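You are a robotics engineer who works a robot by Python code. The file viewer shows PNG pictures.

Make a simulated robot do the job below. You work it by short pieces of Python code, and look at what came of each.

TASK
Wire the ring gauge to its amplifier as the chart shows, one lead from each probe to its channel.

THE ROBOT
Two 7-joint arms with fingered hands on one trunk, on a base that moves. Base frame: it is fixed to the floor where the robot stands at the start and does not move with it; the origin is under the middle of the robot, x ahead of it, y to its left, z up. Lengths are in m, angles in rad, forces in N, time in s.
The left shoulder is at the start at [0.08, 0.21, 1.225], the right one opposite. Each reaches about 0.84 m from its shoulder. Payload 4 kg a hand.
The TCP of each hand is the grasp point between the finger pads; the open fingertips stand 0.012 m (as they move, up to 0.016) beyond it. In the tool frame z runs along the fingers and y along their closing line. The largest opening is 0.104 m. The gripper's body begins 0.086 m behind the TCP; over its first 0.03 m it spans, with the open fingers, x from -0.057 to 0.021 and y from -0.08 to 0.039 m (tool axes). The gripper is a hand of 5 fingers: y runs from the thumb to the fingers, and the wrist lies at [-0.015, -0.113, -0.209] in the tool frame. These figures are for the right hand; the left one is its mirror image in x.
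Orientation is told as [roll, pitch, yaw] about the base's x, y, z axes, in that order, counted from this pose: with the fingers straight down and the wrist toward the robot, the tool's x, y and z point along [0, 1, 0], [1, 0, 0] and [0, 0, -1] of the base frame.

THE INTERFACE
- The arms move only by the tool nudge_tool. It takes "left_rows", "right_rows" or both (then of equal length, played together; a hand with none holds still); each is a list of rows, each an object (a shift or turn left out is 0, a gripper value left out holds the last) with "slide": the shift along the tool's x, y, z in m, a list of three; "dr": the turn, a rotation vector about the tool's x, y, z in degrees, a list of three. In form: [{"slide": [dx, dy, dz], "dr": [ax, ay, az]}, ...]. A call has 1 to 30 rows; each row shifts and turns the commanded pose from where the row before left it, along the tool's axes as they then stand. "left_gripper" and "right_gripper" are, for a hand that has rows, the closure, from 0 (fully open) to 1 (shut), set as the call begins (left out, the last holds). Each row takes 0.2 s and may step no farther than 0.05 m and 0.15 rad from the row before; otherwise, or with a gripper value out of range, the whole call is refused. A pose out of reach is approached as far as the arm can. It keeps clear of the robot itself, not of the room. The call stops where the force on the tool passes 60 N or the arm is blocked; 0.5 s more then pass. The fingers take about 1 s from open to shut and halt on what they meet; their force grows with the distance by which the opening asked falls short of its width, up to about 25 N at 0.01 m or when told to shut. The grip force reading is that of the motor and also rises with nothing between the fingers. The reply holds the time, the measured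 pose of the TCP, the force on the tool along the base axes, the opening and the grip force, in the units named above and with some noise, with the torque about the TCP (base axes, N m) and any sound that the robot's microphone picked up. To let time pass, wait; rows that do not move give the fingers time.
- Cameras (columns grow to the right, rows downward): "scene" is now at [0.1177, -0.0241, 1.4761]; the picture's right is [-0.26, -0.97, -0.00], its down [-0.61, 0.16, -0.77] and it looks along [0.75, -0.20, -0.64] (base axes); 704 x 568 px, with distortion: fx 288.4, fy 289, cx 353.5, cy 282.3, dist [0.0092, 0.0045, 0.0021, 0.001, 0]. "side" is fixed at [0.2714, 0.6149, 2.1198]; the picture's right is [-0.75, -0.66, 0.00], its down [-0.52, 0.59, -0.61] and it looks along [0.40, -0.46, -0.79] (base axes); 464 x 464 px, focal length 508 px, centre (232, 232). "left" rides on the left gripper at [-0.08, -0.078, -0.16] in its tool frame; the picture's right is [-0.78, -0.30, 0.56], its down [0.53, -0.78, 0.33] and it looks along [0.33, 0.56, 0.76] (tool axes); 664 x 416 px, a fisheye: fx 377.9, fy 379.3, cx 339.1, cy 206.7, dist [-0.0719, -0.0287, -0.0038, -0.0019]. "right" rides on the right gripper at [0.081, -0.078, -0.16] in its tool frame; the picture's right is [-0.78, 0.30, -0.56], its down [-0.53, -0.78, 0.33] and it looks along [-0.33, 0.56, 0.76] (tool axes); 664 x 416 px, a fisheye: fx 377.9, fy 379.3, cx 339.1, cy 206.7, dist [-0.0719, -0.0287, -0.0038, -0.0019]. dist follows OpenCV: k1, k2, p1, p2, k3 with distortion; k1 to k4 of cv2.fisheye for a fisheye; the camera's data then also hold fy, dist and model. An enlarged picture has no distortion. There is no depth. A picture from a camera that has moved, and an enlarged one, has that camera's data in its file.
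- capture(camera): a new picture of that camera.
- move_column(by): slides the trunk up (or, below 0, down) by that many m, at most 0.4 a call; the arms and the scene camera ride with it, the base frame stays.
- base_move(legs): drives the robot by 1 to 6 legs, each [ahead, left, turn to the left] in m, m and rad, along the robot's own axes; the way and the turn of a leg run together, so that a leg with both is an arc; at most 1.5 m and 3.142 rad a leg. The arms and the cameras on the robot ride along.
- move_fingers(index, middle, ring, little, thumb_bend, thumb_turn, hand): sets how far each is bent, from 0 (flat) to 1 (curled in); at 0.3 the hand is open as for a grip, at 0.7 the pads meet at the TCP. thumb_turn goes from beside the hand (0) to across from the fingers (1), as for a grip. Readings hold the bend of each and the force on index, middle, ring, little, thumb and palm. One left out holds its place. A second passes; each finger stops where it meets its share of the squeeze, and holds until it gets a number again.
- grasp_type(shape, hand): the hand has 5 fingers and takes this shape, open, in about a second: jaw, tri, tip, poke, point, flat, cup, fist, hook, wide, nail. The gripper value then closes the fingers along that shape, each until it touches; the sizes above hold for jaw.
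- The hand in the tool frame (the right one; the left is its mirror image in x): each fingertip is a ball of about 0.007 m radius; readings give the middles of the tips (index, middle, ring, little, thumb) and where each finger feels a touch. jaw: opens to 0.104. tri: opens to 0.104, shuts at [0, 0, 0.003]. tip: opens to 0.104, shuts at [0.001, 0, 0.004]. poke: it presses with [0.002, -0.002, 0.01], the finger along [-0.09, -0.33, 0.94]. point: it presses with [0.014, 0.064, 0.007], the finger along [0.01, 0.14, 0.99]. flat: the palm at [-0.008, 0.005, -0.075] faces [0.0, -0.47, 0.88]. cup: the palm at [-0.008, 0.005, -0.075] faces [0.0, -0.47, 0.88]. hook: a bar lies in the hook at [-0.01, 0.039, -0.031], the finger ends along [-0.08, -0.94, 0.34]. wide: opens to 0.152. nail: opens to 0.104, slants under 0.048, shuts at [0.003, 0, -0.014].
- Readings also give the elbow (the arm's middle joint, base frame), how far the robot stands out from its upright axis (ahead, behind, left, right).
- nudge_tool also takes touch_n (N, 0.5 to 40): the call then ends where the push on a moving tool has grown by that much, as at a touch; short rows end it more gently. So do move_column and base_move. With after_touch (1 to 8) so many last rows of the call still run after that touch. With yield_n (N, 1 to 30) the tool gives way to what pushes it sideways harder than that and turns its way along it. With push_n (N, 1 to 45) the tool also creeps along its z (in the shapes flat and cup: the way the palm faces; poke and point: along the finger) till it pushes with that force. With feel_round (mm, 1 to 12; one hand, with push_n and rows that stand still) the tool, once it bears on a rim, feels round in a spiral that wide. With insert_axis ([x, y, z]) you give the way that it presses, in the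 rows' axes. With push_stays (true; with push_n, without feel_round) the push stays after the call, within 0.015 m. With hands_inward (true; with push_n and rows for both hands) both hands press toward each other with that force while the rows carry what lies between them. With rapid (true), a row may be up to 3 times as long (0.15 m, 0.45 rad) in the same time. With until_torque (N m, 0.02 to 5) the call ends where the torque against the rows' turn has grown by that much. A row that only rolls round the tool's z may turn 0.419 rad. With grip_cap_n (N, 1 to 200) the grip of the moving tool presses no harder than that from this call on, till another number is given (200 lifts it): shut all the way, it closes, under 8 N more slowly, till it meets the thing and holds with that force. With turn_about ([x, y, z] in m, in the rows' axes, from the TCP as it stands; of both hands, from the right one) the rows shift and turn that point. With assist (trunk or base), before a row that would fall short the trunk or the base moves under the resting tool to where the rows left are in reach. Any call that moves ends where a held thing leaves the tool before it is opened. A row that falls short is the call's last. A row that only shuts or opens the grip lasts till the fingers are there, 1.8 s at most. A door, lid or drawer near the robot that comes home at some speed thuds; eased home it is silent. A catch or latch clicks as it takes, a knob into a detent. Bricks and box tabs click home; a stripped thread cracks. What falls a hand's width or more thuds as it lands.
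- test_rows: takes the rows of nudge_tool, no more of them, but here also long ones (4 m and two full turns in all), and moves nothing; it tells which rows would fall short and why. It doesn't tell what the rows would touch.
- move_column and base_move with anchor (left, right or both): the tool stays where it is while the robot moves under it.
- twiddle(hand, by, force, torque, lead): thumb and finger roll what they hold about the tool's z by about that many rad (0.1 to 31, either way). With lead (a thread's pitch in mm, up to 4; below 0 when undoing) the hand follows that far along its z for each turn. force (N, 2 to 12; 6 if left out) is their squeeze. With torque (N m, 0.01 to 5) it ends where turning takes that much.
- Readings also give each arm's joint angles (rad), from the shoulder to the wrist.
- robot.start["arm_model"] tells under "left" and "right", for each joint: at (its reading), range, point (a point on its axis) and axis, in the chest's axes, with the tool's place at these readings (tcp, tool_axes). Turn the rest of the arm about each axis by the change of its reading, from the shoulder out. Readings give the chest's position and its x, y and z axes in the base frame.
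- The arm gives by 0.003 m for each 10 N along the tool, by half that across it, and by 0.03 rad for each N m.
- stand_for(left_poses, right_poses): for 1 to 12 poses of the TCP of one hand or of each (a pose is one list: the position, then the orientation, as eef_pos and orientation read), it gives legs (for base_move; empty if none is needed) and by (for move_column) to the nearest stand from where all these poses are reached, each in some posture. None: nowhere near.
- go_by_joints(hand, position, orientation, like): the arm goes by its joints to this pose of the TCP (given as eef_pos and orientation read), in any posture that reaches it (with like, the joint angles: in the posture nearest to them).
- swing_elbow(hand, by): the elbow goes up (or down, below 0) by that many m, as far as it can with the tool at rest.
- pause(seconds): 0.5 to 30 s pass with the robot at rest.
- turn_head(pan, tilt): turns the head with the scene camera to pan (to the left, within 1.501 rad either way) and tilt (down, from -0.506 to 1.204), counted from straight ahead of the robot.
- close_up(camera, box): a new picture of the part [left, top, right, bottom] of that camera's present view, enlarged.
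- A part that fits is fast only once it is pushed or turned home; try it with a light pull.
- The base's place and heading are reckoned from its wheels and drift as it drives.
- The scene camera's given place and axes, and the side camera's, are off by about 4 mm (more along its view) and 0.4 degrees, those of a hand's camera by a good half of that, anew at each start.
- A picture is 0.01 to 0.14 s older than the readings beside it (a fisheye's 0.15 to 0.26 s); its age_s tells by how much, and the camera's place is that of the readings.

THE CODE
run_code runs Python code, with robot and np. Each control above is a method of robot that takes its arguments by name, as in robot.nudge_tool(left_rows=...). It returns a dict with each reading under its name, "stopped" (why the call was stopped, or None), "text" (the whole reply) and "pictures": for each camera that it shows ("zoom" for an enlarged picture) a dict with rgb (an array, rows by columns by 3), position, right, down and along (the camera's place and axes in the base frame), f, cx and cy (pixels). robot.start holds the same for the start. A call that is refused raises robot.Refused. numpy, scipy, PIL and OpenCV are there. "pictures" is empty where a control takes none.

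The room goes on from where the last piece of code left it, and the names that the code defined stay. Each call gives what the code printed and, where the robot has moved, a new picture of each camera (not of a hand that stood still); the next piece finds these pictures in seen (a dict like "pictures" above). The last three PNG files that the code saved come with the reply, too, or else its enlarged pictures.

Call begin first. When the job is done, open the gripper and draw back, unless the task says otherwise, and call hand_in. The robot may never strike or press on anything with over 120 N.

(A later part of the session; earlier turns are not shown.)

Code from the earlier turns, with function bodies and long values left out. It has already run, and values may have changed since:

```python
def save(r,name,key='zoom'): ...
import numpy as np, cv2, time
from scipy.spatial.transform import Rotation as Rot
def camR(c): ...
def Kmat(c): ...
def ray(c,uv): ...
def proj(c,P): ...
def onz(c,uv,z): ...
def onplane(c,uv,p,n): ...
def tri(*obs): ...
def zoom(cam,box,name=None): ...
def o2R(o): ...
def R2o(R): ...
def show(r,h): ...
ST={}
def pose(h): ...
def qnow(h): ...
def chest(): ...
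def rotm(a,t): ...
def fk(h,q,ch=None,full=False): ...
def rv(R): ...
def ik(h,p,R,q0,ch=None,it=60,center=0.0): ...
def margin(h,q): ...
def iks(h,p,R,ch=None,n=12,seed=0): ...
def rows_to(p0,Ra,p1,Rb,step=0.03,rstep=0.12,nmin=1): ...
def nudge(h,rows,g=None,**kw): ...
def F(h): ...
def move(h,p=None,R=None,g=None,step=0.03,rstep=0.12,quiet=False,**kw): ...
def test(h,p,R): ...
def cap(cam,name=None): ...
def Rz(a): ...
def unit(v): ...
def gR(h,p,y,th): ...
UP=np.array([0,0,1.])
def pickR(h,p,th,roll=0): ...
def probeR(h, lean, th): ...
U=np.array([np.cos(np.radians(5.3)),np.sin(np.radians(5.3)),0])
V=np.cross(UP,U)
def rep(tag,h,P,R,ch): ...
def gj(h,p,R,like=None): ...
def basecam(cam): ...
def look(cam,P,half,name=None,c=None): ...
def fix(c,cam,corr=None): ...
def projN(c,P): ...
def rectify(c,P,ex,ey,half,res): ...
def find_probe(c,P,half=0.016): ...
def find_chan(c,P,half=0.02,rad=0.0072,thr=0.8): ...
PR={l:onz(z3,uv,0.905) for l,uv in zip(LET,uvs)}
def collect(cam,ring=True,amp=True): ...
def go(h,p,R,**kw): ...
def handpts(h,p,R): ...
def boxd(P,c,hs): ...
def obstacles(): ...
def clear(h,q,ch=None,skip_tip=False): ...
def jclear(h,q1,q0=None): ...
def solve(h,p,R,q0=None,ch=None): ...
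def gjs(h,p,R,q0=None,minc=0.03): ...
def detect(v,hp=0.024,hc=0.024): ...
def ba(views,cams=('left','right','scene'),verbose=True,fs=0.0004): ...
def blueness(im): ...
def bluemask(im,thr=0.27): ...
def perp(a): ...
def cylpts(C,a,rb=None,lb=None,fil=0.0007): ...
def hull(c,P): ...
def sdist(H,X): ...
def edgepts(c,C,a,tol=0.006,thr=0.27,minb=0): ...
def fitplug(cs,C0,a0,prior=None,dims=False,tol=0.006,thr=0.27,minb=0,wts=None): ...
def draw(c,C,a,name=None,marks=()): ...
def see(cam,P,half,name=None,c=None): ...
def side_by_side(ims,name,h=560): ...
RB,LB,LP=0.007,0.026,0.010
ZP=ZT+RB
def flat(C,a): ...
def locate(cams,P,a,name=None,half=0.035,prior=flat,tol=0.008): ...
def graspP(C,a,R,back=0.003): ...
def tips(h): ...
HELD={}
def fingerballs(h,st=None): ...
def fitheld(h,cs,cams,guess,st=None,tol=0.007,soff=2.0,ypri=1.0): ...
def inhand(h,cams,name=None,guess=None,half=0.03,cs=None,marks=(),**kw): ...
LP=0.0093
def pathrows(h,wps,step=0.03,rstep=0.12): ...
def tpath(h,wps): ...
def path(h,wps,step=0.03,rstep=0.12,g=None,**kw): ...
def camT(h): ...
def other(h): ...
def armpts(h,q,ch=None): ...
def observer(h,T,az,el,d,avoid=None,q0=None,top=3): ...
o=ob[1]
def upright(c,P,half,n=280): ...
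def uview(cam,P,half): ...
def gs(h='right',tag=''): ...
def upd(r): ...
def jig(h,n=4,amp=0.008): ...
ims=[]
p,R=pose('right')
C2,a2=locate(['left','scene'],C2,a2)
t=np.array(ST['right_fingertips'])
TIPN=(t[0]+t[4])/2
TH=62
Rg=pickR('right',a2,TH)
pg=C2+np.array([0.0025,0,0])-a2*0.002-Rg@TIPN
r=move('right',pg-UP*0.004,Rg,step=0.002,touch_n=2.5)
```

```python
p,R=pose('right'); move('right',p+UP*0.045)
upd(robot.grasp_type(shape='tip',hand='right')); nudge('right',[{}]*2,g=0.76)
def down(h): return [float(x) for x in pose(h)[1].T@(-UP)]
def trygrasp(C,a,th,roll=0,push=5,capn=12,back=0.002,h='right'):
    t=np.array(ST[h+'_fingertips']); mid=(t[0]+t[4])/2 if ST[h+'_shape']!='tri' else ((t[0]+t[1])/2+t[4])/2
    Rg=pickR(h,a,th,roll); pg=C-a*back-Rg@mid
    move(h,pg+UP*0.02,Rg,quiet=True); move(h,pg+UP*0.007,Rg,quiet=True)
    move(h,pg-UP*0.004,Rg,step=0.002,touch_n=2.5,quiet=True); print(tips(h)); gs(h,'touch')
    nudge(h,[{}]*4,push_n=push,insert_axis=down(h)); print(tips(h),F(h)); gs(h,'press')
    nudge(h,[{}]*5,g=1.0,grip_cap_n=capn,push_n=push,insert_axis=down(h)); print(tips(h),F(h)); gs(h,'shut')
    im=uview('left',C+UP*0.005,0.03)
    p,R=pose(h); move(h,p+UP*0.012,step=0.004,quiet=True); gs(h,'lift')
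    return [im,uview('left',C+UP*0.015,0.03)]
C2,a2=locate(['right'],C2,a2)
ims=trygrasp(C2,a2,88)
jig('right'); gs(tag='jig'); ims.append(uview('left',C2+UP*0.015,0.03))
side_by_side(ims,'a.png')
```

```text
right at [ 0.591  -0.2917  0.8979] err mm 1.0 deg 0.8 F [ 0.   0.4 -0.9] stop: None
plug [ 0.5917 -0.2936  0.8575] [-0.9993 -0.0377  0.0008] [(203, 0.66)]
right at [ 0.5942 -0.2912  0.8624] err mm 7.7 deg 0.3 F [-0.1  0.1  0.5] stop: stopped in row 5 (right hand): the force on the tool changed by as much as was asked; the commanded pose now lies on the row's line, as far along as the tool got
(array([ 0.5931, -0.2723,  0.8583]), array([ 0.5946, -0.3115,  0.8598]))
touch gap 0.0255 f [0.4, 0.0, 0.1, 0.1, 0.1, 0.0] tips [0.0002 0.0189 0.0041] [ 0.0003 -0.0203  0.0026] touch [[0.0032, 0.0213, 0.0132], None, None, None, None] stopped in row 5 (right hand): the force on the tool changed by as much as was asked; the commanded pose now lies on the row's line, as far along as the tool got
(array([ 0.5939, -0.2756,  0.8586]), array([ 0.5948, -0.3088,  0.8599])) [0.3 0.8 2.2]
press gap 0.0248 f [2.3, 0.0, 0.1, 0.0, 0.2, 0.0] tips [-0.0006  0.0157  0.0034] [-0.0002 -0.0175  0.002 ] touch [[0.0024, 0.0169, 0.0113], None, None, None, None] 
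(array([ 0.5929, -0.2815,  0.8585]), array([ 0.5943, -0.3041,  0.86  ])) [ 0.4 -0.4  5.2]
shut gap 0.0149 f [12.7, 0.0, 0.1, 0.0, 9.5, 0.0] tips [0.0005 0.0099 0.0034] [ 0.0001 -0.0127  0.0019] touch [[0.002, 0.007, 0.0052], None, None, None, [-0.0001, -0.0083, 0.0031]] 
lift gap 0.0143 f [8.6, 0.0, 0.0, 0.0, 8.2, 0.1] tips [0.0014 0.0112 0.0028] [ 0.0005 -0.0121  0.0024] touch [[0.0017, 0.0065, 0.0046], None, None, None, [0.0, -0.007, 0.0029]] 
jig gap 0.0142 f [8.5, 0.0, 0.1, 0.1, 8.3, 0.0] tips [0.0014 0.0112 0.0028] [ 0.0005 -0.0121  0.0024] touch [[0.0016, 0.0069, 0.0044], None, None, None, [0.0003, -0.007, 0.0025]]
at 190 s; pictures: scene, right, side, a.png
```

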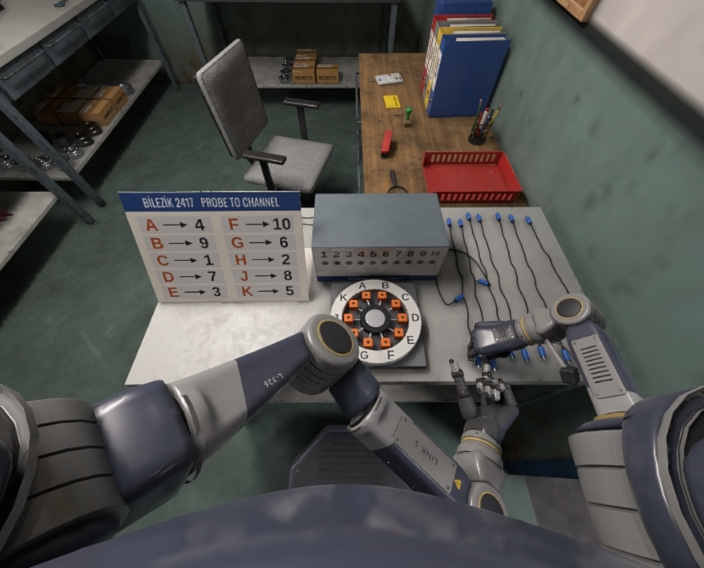

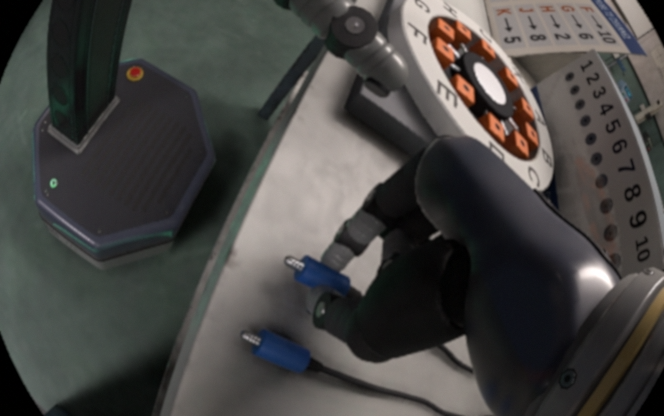

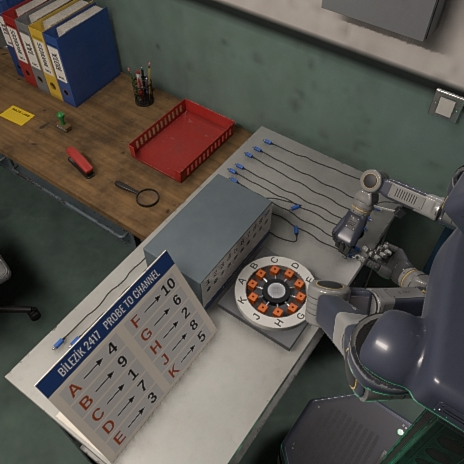

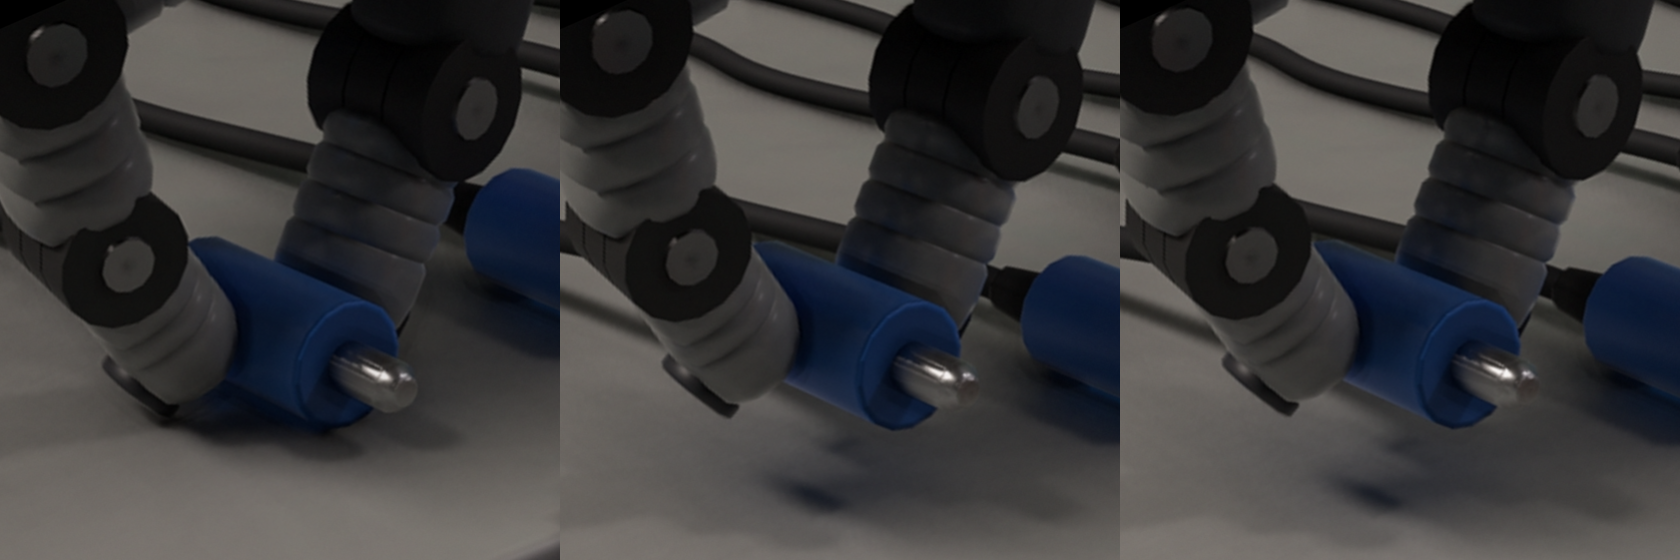

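```python
nudge('right',[{}]*4,g=1.0,grip_cap_n=20); gs(tag=20); jig('right',2); gs(tag='jig')
ims=[uview('left',C2+UP*0.015,0.03)]
nudge('right',[{}]*2,g=1.0,grip_cap_n=10); gs(tag=10)
p,R=pose('right'); move('right',p-UP*0.014,step=0.003,touch_n=1.5); gs()
p,R=pose('right'); move('right',p+UP*0.0015,quiet=True)
def contact_mid(h):
    tc=ST.get(h+'_touch'); 
    if tc and tc[0] is not None and tc[4] is not None: return (np.array(tc[0])+np.array(tc[4]))/2
    return np.array([0,0,0.004])
cm=contact_mid('right'); print(cm)
for k in range(2):
    nudge('right',[{'dr':[0,3.5,0]}]*5,turn_about=list(cm)); gs(tag='tilt'); print(F('right'),pose('right')[1][:,2])
ims.append(uview('left',C2+UP*0.005,0.03))
p,R=pose('right'); move('right',p+UP*0.012,step=0.004,quiet=True); gs(tag='lift')
jig('right',2); gs(tag='jig')
ims.append(uview('left',C2+UP*0.015,0.03)); side_by_side(ims,'a.png')
```

```text
20 gap 0.0112 f [16.8, 0.1, 0.0, 0.0, 16.9, 0.1] tips [0.0009 0.0084 0.0027] [ 0.0005 -0.0121  0.0024] touch [[0.0014, 0.0055, 0.0025], None, None, None, [-0.0004, -0.0082, 0.0032]] 
jig gap 0.0111 f [16.8, 0.1, 0.0, 0.1, 16.7, 0.0] tips [0.0027 0.0099 0.0028] [ 0.0013 -0.0115  0.0015] touch [[0.0036, 0.0054, 0.004], None, None, None, [0.0024, -0.0068, 0.0042]] 
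10 gap 0.0122 f [9.6, 0.0, 0.0, 0.1, 9.6, 0.0] tips [0.0016 0.01   0.0029] [ 0.0035 -0.0111  0.0018] touch [[0.0018, 0.0058, 0.0043], None, None, None, [0.0029, -0.0073, 0.0024]] 
right at [ 0.5944 -0.2917  0.8633] err mm 5.2 deg 0.0 F [ 0.  -0.3  1.3] stop: stopped in row 5 (right hand): the force on the tool changed by as much as was asked; the commanded pose now lies on the row's line, as far along as the tool got
 gap 0.0123 f [7.8, 0.1, 0.0, 0.0, 7.8, 0.0] tips [0.0019 0.0109 0.0032] [ 0.0014 -0.0135  0.0016] touch [[0.0013, 0.0057, 0.0038], None, None, None, [0.0006, -0.0077, 0.0027]] stopped in row 5 (right hand): the force on the tool changed by as much as was asked; the commanded pose now lies on the row's line, as far along as the tool got
[ 0.0011 -0.0002  0.0039]
tilt gap 0.0122 f [8.4, 0.1, 0.0, 0.0, 8.7, 0.1] tips [0.0019 0.0109 0.0032] [ 0.0003 -0.0123  0.0015] touch [[0.0008, 0.0056, 0.0046], None, None, None, [0.0002, -0.0072, 0.0033]] 
[-1.1  0.3  2.3] [-0.3285 -0.0145 -0.9444]
tilt gap 0.0122 f [8.4, 0.1, 0.0, 0.0, 8.8, 0.0] tips [0.0007 0.0098 0.0021] [-0.0004 -0.0125  0.002 ] touch [[0.0009, 0.0054, 0.0036], None, None, None, [0.0005, -0.0078, 0.0033]] 
[ 0.2 -0.2  3.6] [-0.5977 -0.0194 -0.8015]
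lift gap 0.012 f [7.8, 0.1, 0.0, 0.0, 7.8, 0.0] tips [0.0007 0.0098 0.0021] [-0.0003 -0.0132  0.0034] touch [[0.0008, 0.0061, 0.0037], None, None, None, [-0.0001, -0.008, 0.004]] 
jig gap 0.012 f [7.8, 0.1, 0.0, 0.0, 7.8, 0.1] tips [0.0007 0.0098 0.0021] [-0.0003 -0.0132  0.0034] touch [[0.001, 0.0063, 0.0042], None, None, None, [0.0, -0.0079, 0.004]]
at 204 s; pictures: scene, right, side, a.png
```

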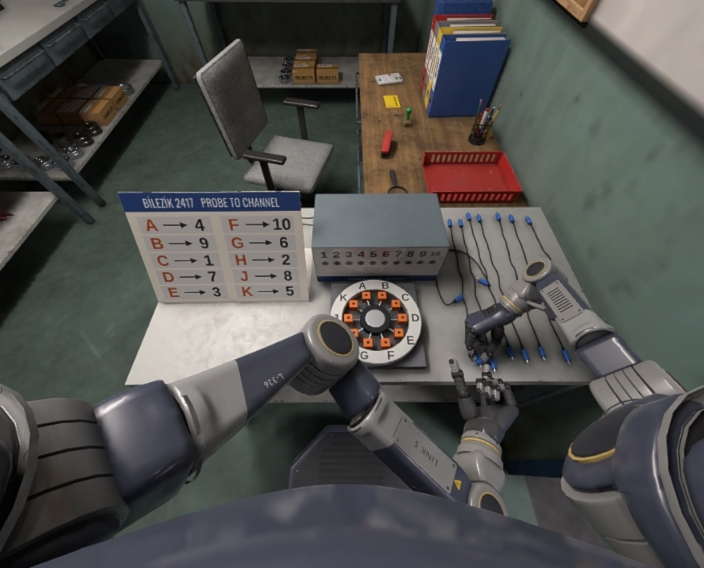

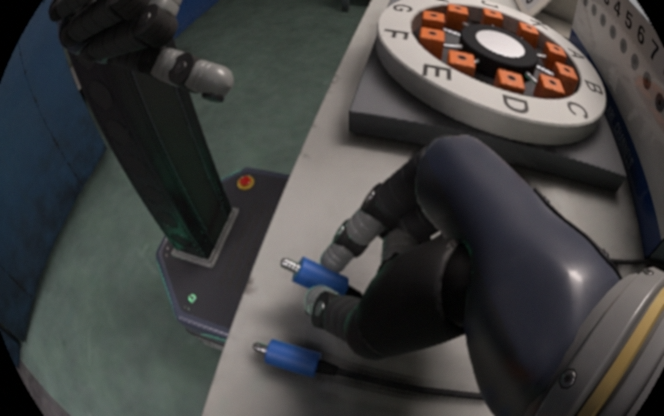

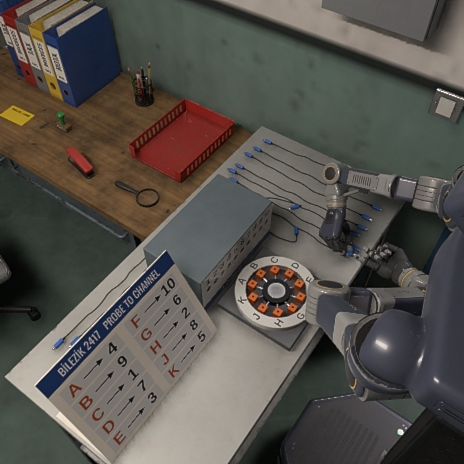

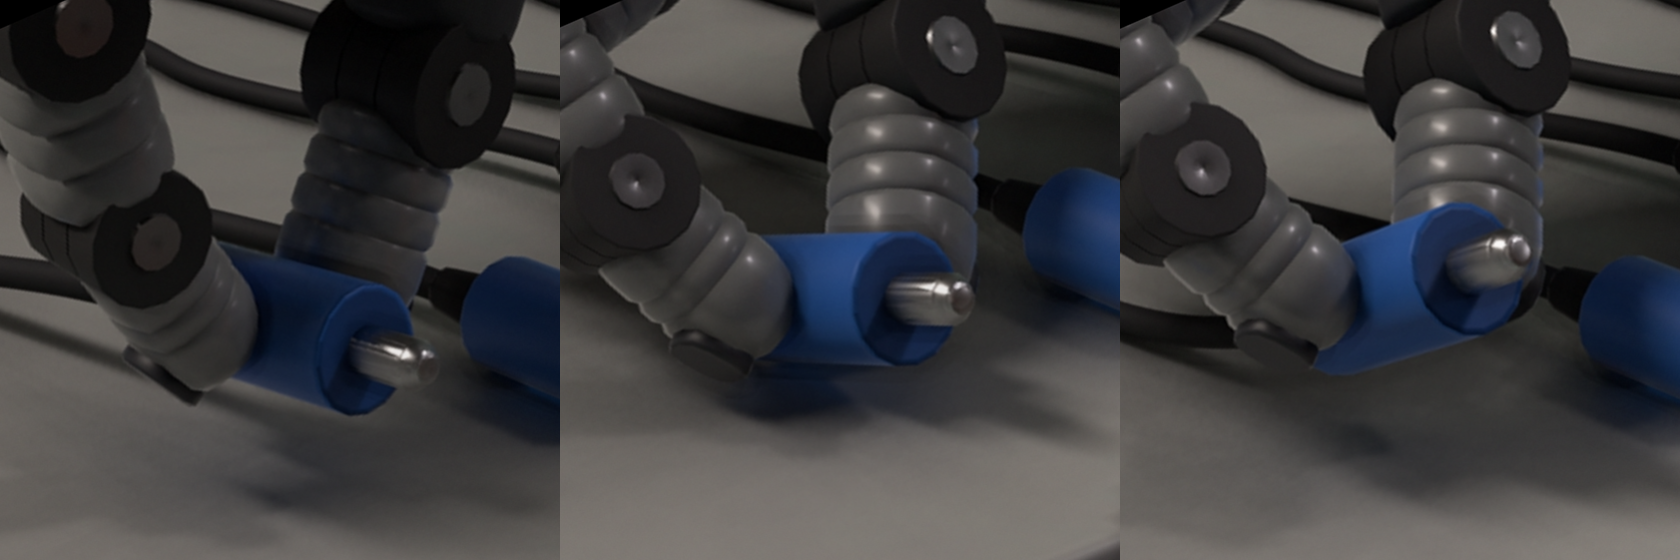

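```python
def putdown(h,R=None,g=0.76):
    p,R0_=pose(h)
    if R is not None: move(h,p,R,quiet=True)
    move(h,pose(h)[0]-UP*0.02,step=0.003,touch_n=1.5,quiet=True)
    nudge(h,[{}]*2,g=g); move(h,pose(h)[0]+UP*0.02,quiet=True)
putdown('right',pickR('right',a2,86))
C2,a2=locate(['right','left'],C2,a2)
C2,a2=locate(['right'],C2,a2)
ims=trygrasp(C2,a2,56,roll=4,push=6,capn=12)
jig('right',2); gs(tag='jig'); ims.append(uview('left',C2+UP*0.015,0.03))
side_by_side(ims,'a.png')
```

```text
right at [ 0.595  -0.2921  0.8632] err mm 10.1 deg 0.1 F [0.4 0.4 0.8] stop: stopped in row 6 (right hand): the force on the tool changed by as much as was asked; the commanded pose now lies on the row's line, as far along as the tool got
plug [ 0.5936 -0.2934  0.857 ] [-0.9975 -0.07   -0.0016] [(166, 0.62), (167, 0.43)]
plug [ 0.5935 -0.2936  0.8575] [-0.999  -0.0457 -0.0002] [(166, 0.57)]
right at [ 0.5967 -0.2941  0.8636] err mm 7.4 deg 0.1 F [-0.1  0.1  0.7] stop: stopped in row 4 (right hand): the force on the tool changed by as much as was asked; the commanded pose now lies on the row's line, as far along as the tool got
(array([ 0.5938, -0.2745,  0.8588]), array([ 0.596 , -0.314 ,  0.8628]))
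touch gap 0.0253 f [0.2, 0.0, 0.1, 0.0, 0.0, 0.0] tips [-0.0002  0.02    0.0039] [ 0.0001 -0.0197  0.0027] touch [[-0.0052, 0.0203, 0.0119], None, None, None, None] stopped in row 4 (right hand): the force on the tool changed by as much as was asked; the commanded pose now lies on the row's line, as far along as the tool got
(array([ 0.5927, -0.2751,  0.8585]), array([ 0.5964, -0.3131,  0.8627])) [-0.4  2.   7.7]
press gap 0.0266 f [7.9, 0.0, 0.0, 0.1, 0.1, 0.0] tips [0.0008 0.0186 0.0052] [ 0.0001 -0.0197  0.0027] touch [[-0.0047, 0.0204, 0.0114], None, None, None, None] 
(array([ 0.5933, -0.2844,  0.8585]), array([ 0.5966, -0.3068,  0.86  ])) [0.3 0.4 6.1]
shut gap 0.0105 f [11.9, 0.1, 0.0, 0.0, 11.6, 0.0] tips [0.0018 0.0097 0.0039] [-0.0001 -0.0129  0.0027] touch [[0.0005, 0.0051, 0.0048], None, None, None, [-0.0007, -0.0074, 0.0039]] 
lift gap 0.0106 f [4.1, 0.0, 0.0, 0.0, 4.3, 0.0] tips [0.0009 0.0097 0.0046] [-0.0001 -0.0129  0.0027] touch [[-0.0006, 0.0057, 0.0047], None, None, None, [-0.0009, -0.0082, 0.0042]] 
jig gap 0.0106 f [4.1, 0.1, 0.0, 0.0, 4.2, 0.0] tips [0.0009 0.0097 0.0046] [-0.0001 -0.0129  0.0027] touch [[-0.0008, 0.0057, 0.0055], None, None, None, [-0.0013, -0.0076, 0.0041]]
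at 220 s; pictures: scene, right, side, a.png
```

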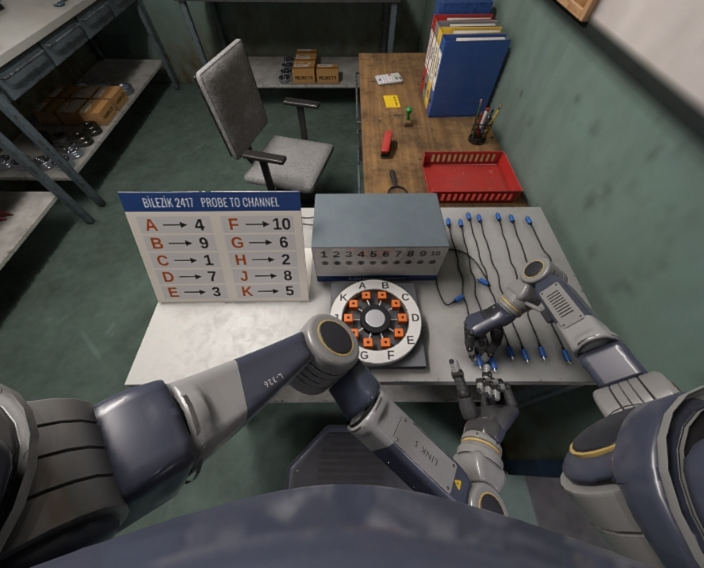

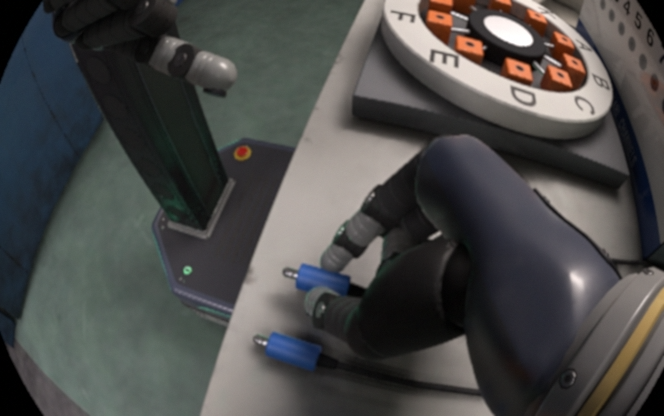

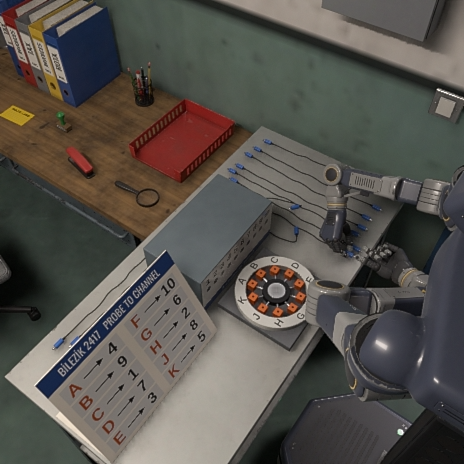

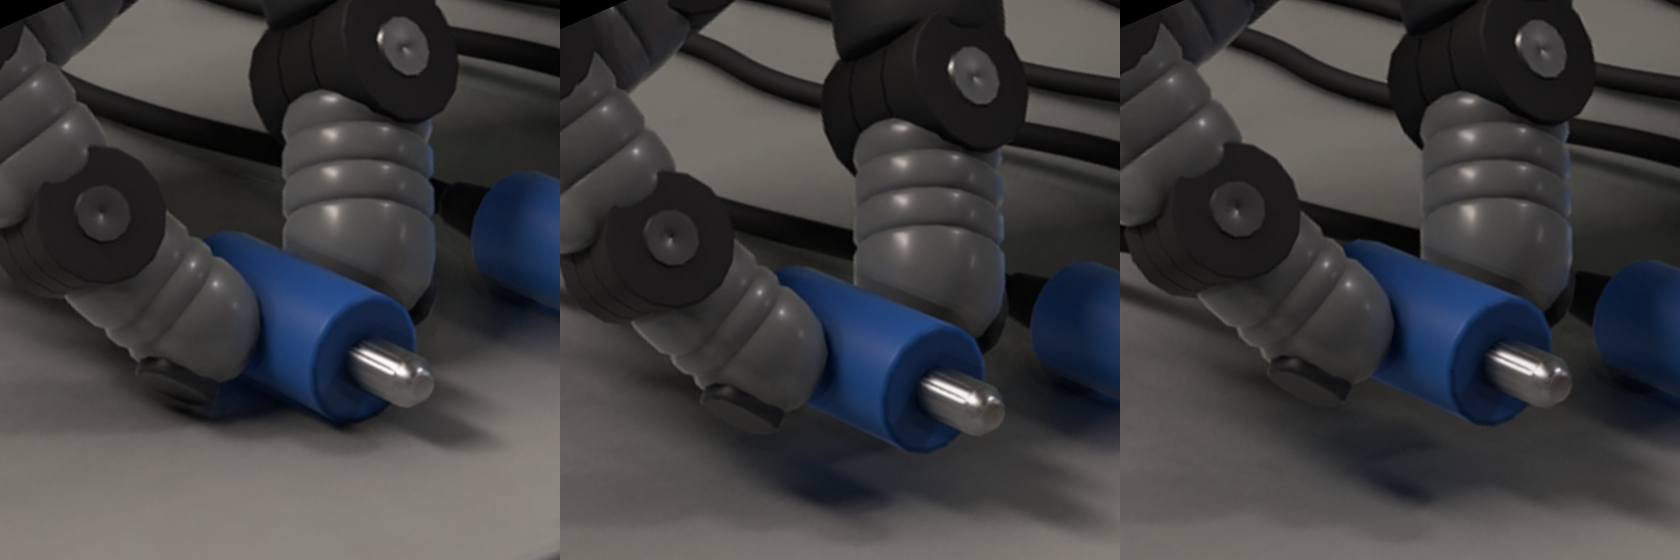

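```python
ims=[]
for cap_ in [13,20]:
    nudge('right',[{}]*4,g=1.0,grip_cap_n=cap_); gs(tag=cap_)
    jig('right',3,0.01); gs(tag='jig')
    ims.append(uview('left',C2+UP*0.015,0.03))
upd(robot.pause(seconds=3)); gs(tag='pause'); ims.append(uview('left',C2+UP*0.015,0.03))
side_by_side(ims,'a.png')
```

```text
13 gap 0.0105 f [4.5, 0.0, 0.0, 0.1, 4.5, 0.1] tips [0.0014 0.011  0.0034] [ 0.0008 -0.0133  0.0041] touch [[0.0, 0.0054, 0.0047], None, None, None, [0.0002, -0.0074, 0.0048]] 
jig gap 0.0099 f [4.5, 0.0, 0.0, 0.0, 4.7, 0.0] tips [0.0014 0.011  0.0034] [ 0.     -0.0128  0.0035] touch [[-0.0004, 0.0064, 0.0044], None, None, None, [-0.0008, -0.0067, 0.0032]] 
20 gap 0.0087 f [7.9, 0.0, 0.0, 0.0, 8.0, 0.1] tips [0.0007 0.0102 0.0047] [ 0.     -0.0125  0.0021] touch [[-0.0002, 0.0057, 0.0044], None, None, None, [-0.0007, -0.0068, 0.0042]] 
jig gap 0.0087 f [7.7, 0.0, 0.0, 0.0, 8.0, 0.1] tips [0.0007 0.0102 0.0047] [ 0.     -0.0125  0.0021] touch [[0.0003, 0.0059, 0.0047], None, None, None, [-0.0009, -0.0077, 0.0044]] 
pause gap 0.0086 f [7.4, 0.1, 0.0, 0.0, 7.4, 0.0] tips [0.0007 0.0102 0.0047] [ 0.     -0.0125  0.0021] touch [[0.0004, 0.0053, 0.0049], None, None, None, [-0.0011, -0.0071, 0.0029]]
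at 231 s; pictures: scene, side, a.png
```

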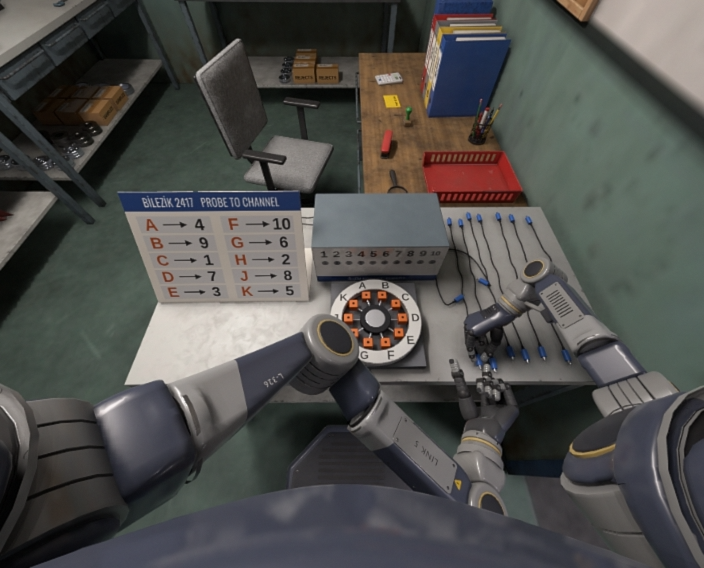

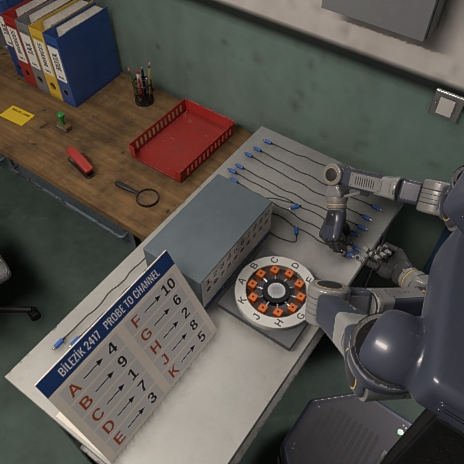

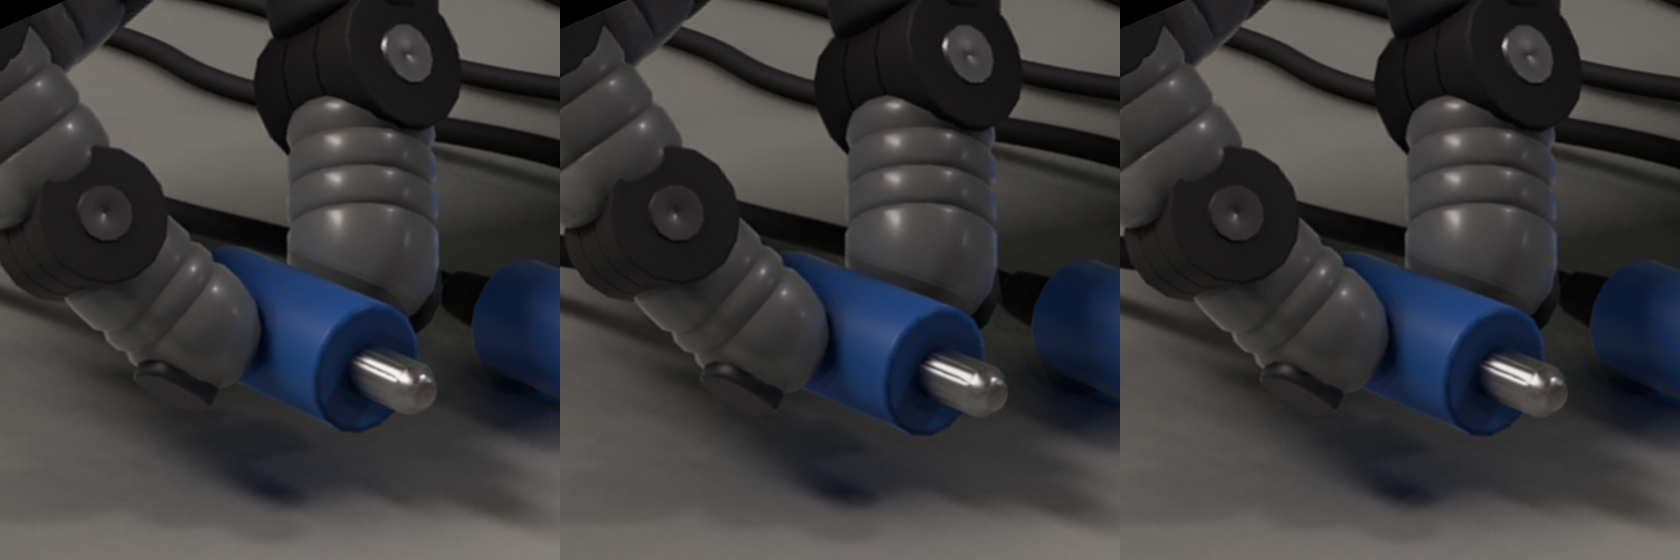

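```python
HELD['right']=(np.array([0.002,-0.0005,0.0065]),unit([np.sin(np.radians(57)),0,np.cos(np.radians(57))]))
inhand('right',['right','left'],'a.png')
Rp=probeR('right',195,56); pB=PR['B']+UP*0.03
qB,e=ik('right',pB,Rp,qnow('right'),center=0.3); print(qB,e,clear('right',qB))
w=[(o[1]+np.array([0,0.08,0.05]),o[2]),([0.60,0.12,1.10],pickR('left',Rz(-40)@(-V),80))]
path('left',w,step=0.04,rstep=0.14)
RC=np.array([0.668,-0.036,0.91])
for az,el,d in [(105,25,0.33),(110,32,0.33)]:
    ob=observer('left',RC,az,el,d,avoid=armpts('right',qB),top=4)
    if ob: break
```

```text
in hand [ 0.0003 -0.0008  0.0079] [ 0.8403 -0.0608  0.5387] theta 57.3 [(87, 0.86), (66, 0.68)] offs mm [array([0., 0., 0.]), array([0.4, 0.4, 0.3])]
[ 1.3317  0.6134 -1.9539  1.5663  1.4724 -0.4166 -2.2011] 6.478753755716191e-06 (0.01, 'ring', 0)
left at [0.5996 0.1197 1.1008] err mm 0.9 F [-0.5 -0.6  0.3] gap 0.1042 q [ 0.89  0.49 -1.02  2.21  0.84 -1.74  0.03] stop: None
obs 0.49 [0.665 0.075 1.076] [ 0.94  0.52 -1.11  1.41  1.97 -1.54 -2.31] (0.084, np.float64(0.116), (560, 260))
obs 0.49 [0.607 0.06  1.068] [ 0.51 -0.29 -0.23  1.91  1.25 -1.57  2.06] (np.float64(0.1), np.float64(0.131), (380, 70))
obs 0.48 [0.675 0.084 1.096] [ 1.11  0.35 -1.11  1.65  1.75 -1.48 -2.61] (np.float64(0.094), np.float64(0.133), (560, 130))
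obs 0.48 [0.629 0.064 1.078] [ 1.05  0.54 -1.27  1.55  1.92 -1.58 -2.55] (0.105, np.float64(0.125), (560, 260))
at 236 s; pictures: scene, left, side, a.png
```

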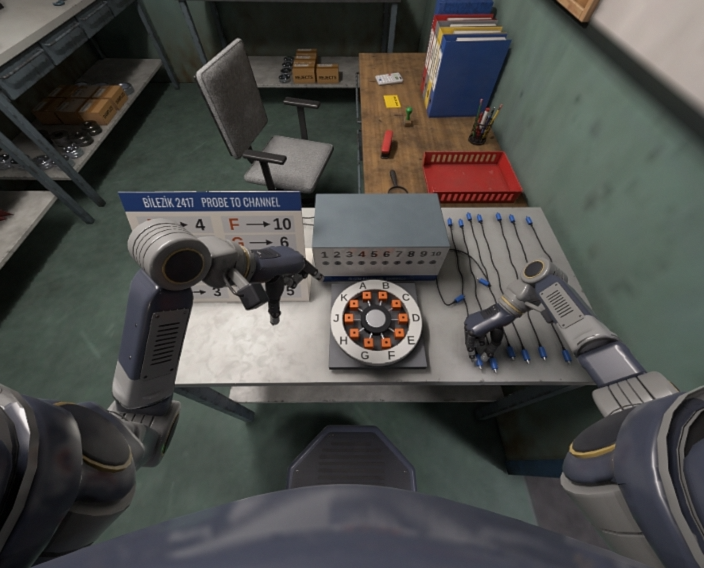

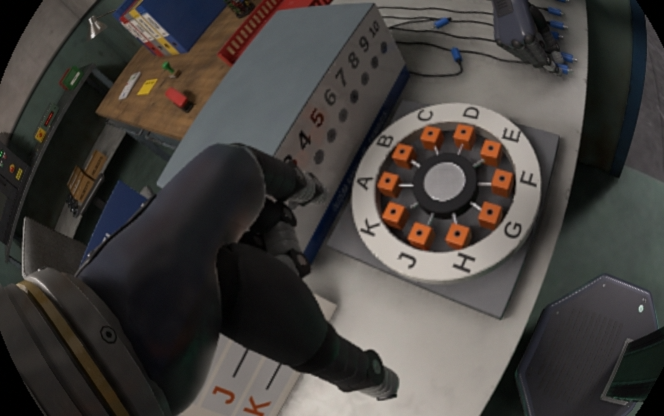

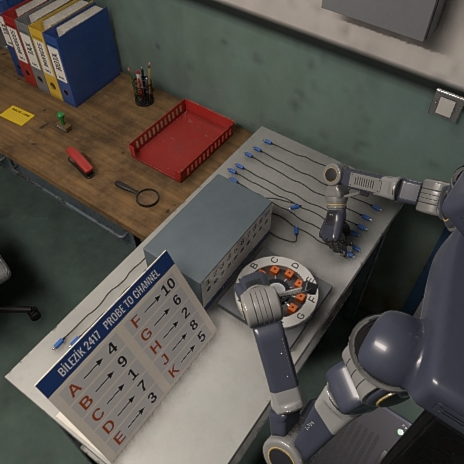

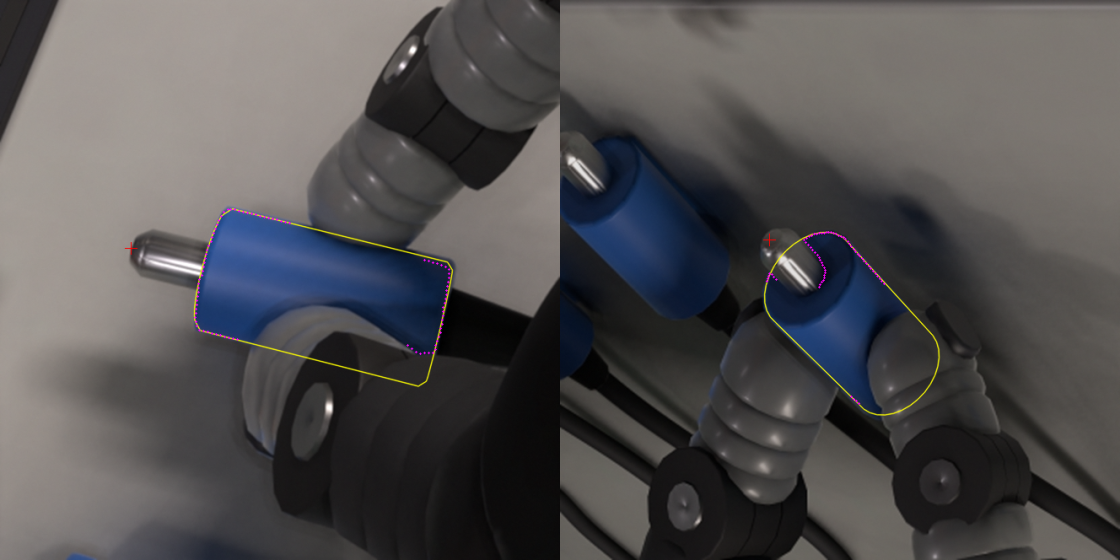

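```python
o=ob[0]; OBS=(o[1],o[2])
path('left',[(o[1]+np.array([-0.02,0.03,0.03]),o[2]),(o[1],o[2])],step=0.04,rstep=0.14); print(clear('left',qnow('left')))
def aimR(h,R,target):
    at=HELD[h][1]; cur=R@at; w=np.cross(cur,target); s=np.linalg.norm(w)
    return R if s<1e-6 else Rot.from_rotvec(w/s*np.arctan2(s,cur@target)).as_matrix()@R
def pinT(h): Ct,at=HELD[h]; return Ct+at*(LB/2+LP)
Rp=aimR('right',probeR('right',195,56),-UP)
ph=PR['B']+UP*0.012-Rp@pinT('right')
w=[([0.62,-0.26,0.92],pickR('right',-U,85)),([0.68,-0.17,0.965],Rp),(ph+UP*0.02,Rp)]
print(tpath('right',w))
path('right',w,step=0.015,rstep=0.08); gs()
```

```text
left at [0.6651 0.0774 1.0745] err mm 2.9 F [-0.3 -0.4  1.6] gap 0.1042 q [ 0.87  0.46 -0.97  1.41  1.9  -1.61 -2.29] stop: None
(0.084, 'chart', 9)
every row is in reach
right at [ 0.7286 -0.0549  0.9555] err mm 4.3 F [-0.6  0.1  0. ] gap 0.0001 q [ 1.35  0.76 -2.05  1.66  1.69 -0.3  -2.25] stop: stopped in row 30 (right hand): the held thing left the tool; the commanded pose is now the measured one
 gap 0.0001 f [0.1, 0.0, 0.0, 0.0, 0.0, 0.1] tips [0.0011 0.0052 0.0039] [-0.0003 -0.0073  0.0041] touch None stopped in row 30 (right hand): the held thing left the tool; the commanded pose is now the measured one
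at 247 s; pictures: scene, right, left, side
```

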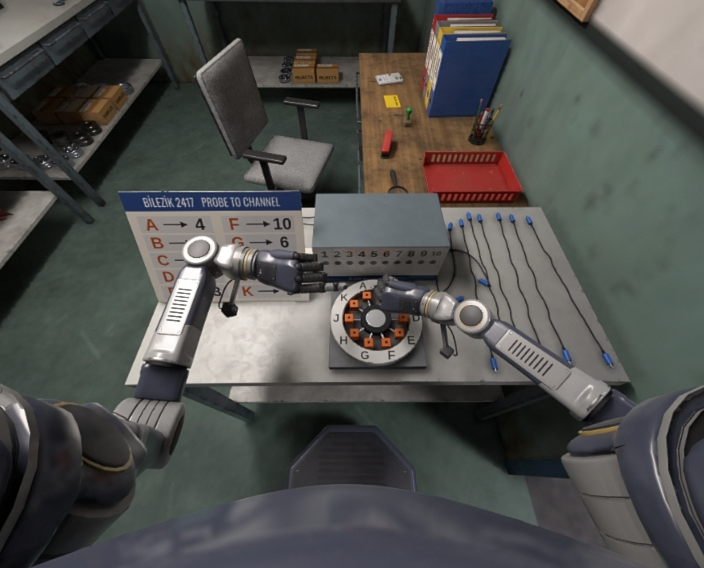

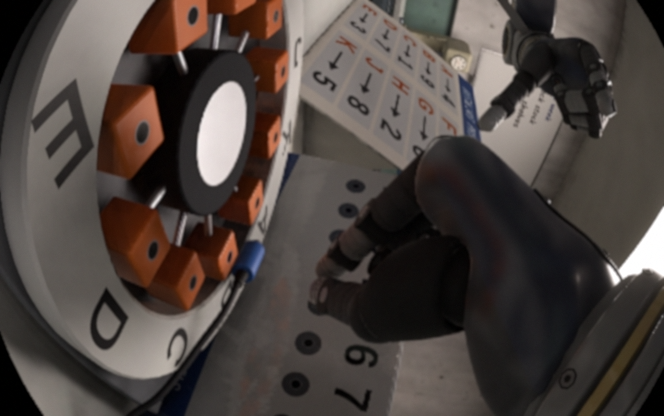

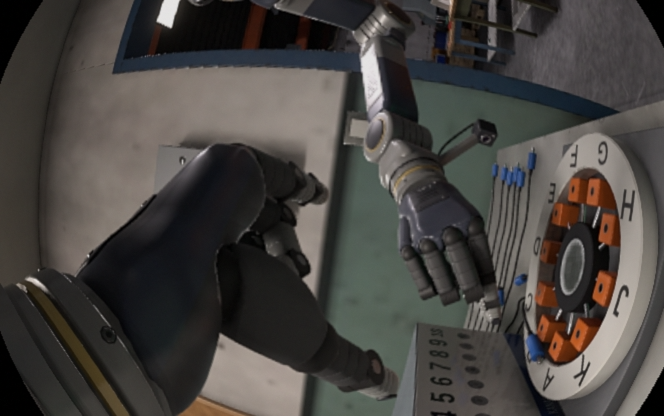

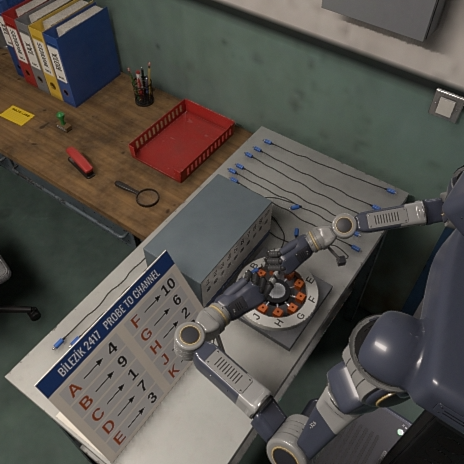

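```python
path('right',[([0.66,-0.17,1.03],Rp),([0.62,-0.22,1.06],pickR('right',Rz(50)@V,85))],g=0.76)
Pq=np.array([0.765,-0.04,0.905])
C2,a2=locate(['scene','left'],Pq,V,'a.png',prior=None,tol=0.02)
see('scene',[0.80,-0.2,ZP],0.2,'b.png')
```

```text
right at [ 0.6219 -0.219   1.0569] err mm 3.8 F [ 0.1  0.  -0.5] gap 0.0238 q [ 1.46  1.73 -2.04  2.04  2.03 -0.52 -0.72] stop: None
plug [ 0.7474 -0.0272  0.912 ] [ 0.2733  0.7962 -0.5397] [(212, 0.11), (189, 0.07)]
at 252 s; pictures: scene, right, side, a.png, b.png
```

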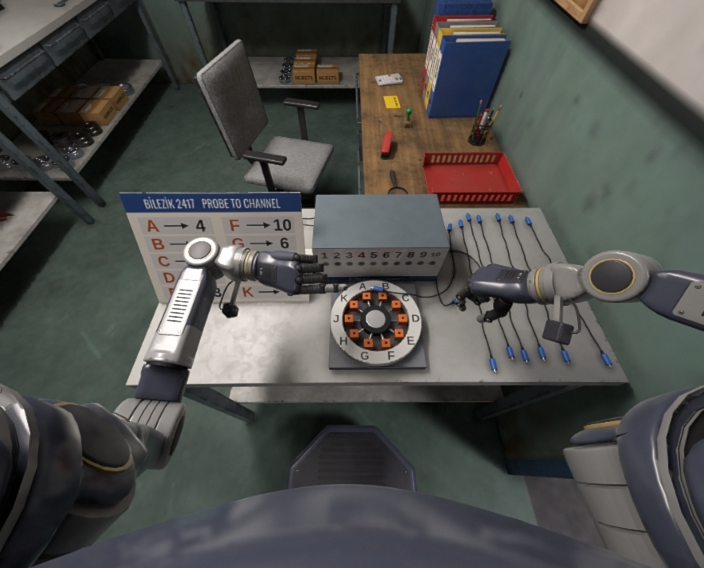

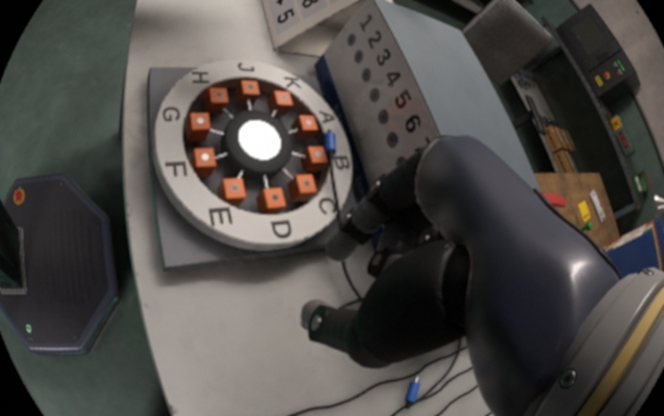

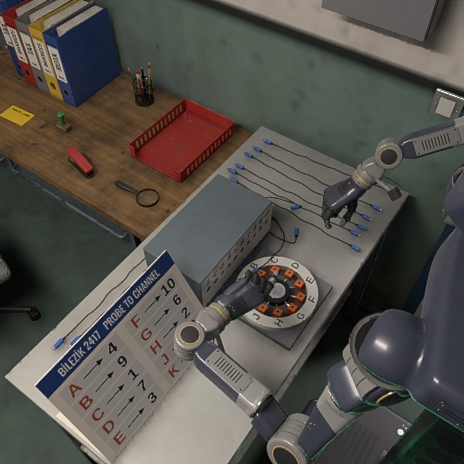

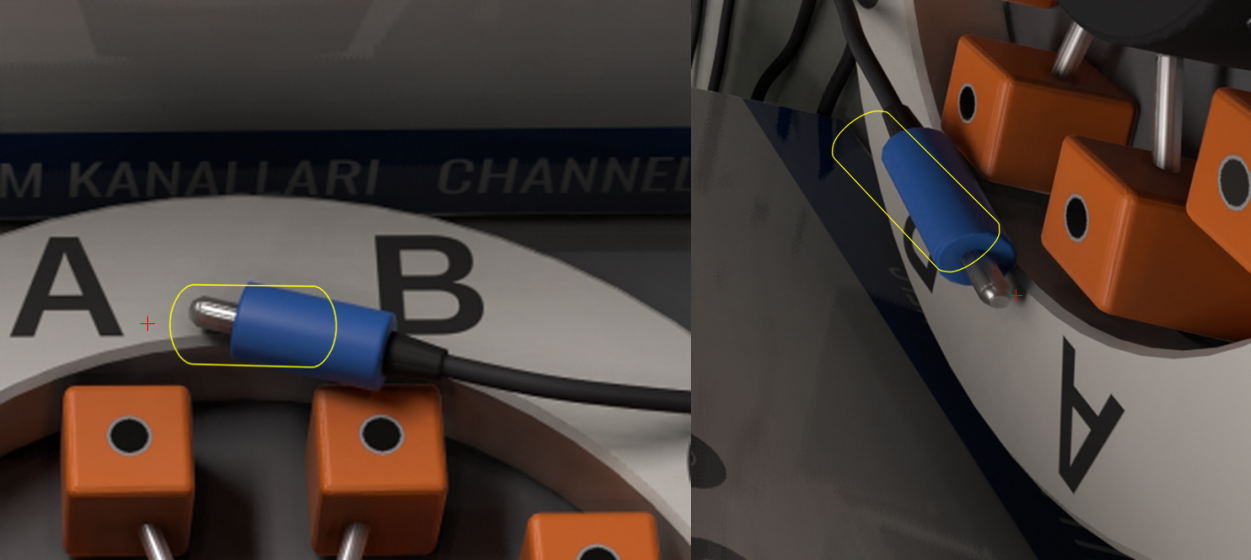

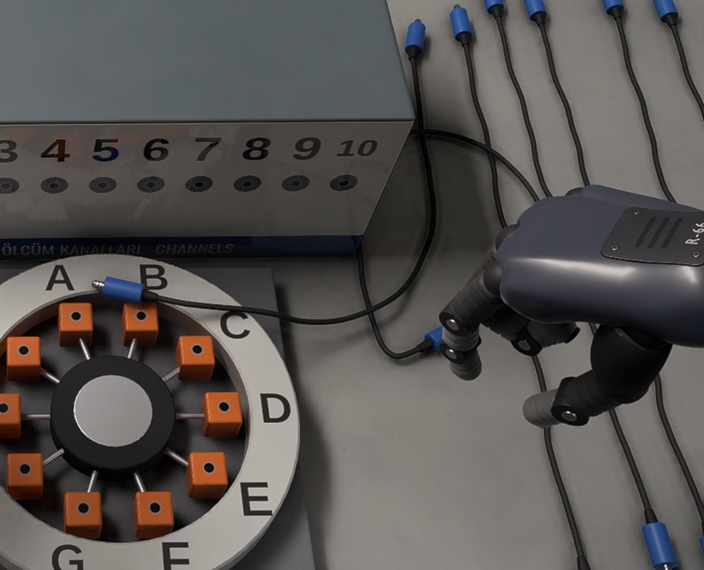

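```python
cS=see('scene',[0.75,-0.04,0.9],0.035); cL=see('left',[0.75,-0.04,0.9],0.035)
def blobs(c,minA=150,thr=0.3,minb=45):
    m=bluemask(c['rgb'],thr)&(c['rgb'][...,2]>minb).astype(np.uint8)
    k,lab,st,cen=cv2.connectedComponentsWithStats(m); return [(cen[i],st[i,4]) for i in range(1,k) if st[i,4]>minA]
print(blobs(cS),blobs(cL))
Pq=onz(cS,max(blobs(cS),key=lambda b:b[1])[0],0.90); print(Pq)
C2,a2,q=fitplug([cS,cL],Pq,Rz(-11)@V,None,tol=0.004,minb=45); print(C2,a2,q)
side_by_side([draw(c,C2,a2) for c in(cS,cL)],'a.png')
```

```text
[(array([321.8123, 248.7996]), np.int32(10737))] [(array([236.3804, 317.2685]), np.int32(10811))]
[ 0.754  -0.0376  0.9   ]
[ 0.7534 -0.0375  0.9014] [ 0.1244  0.992  -0.02  ] [(212, 0.42), (161, 0.39)]
at 252 s; pictures: a.png
```

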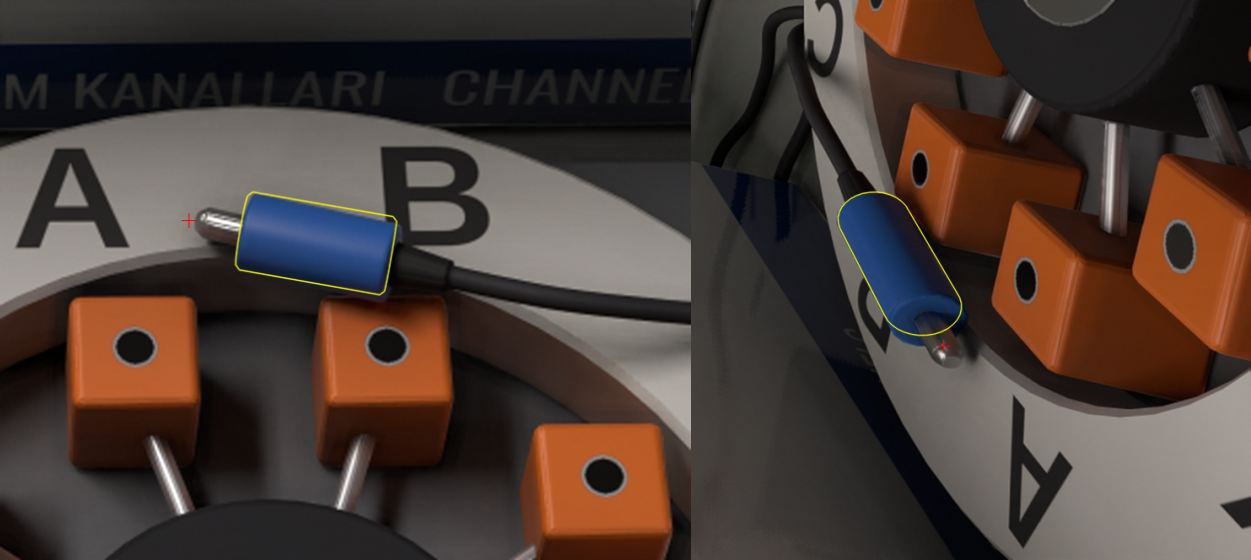

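```python
LVIEW=(np.array([0.58,0.24,1.10]),pickR('left',Rz(-40)@(-V),80))
path('left',[(OBS[0]+np.array([-0.04,0.08,0.03]),OBS[1]),LVIEW],step=0.04,rstep=0.14)
Rg=pickR('right',a2,80); t=np.array(ST['right_fingertips']); mid=(t[0]+t[4])/2
pg=C2+a2*0.003-Rg@mid
path('right',[(pg+np.array([-0.04,-0.03,0.1]),Rg),(pg+UP*0.02,Rg)],g=0.78); print(ST['right_elbow'])
C2b,a2b=locate(['right'],C2,a2,'a.png',prior=lambda C,a:[(C[2]-0.9014)*3e3,a[2]*100],tol=0.005)
```

```text
left at [0.5814 0.2397 1.0989] err mm 1.8 F [-0.1 -0.1  0.2] gap 0.1042 q [ 1.32  0.54 -0.98  2.12  1.14 -1.83 -0.31] stop: None
right at [ 0.754  -0.0369  0.9233] err mm 1.9 F [0.2 0.4 0.9] gap 0.0238 q [ 0.68  0.73 -1.63  1.59  0.15 -1.18  1.35] stop: None
[0.4974, -0.3388, 1.122]
plug [ 0.7534 -0.0396  0.9014] [ 0.1841  0.9829 -0.001 ] [(208, 0.62)]
at 260 s; pictures: scene, right, left, side, a.png
```

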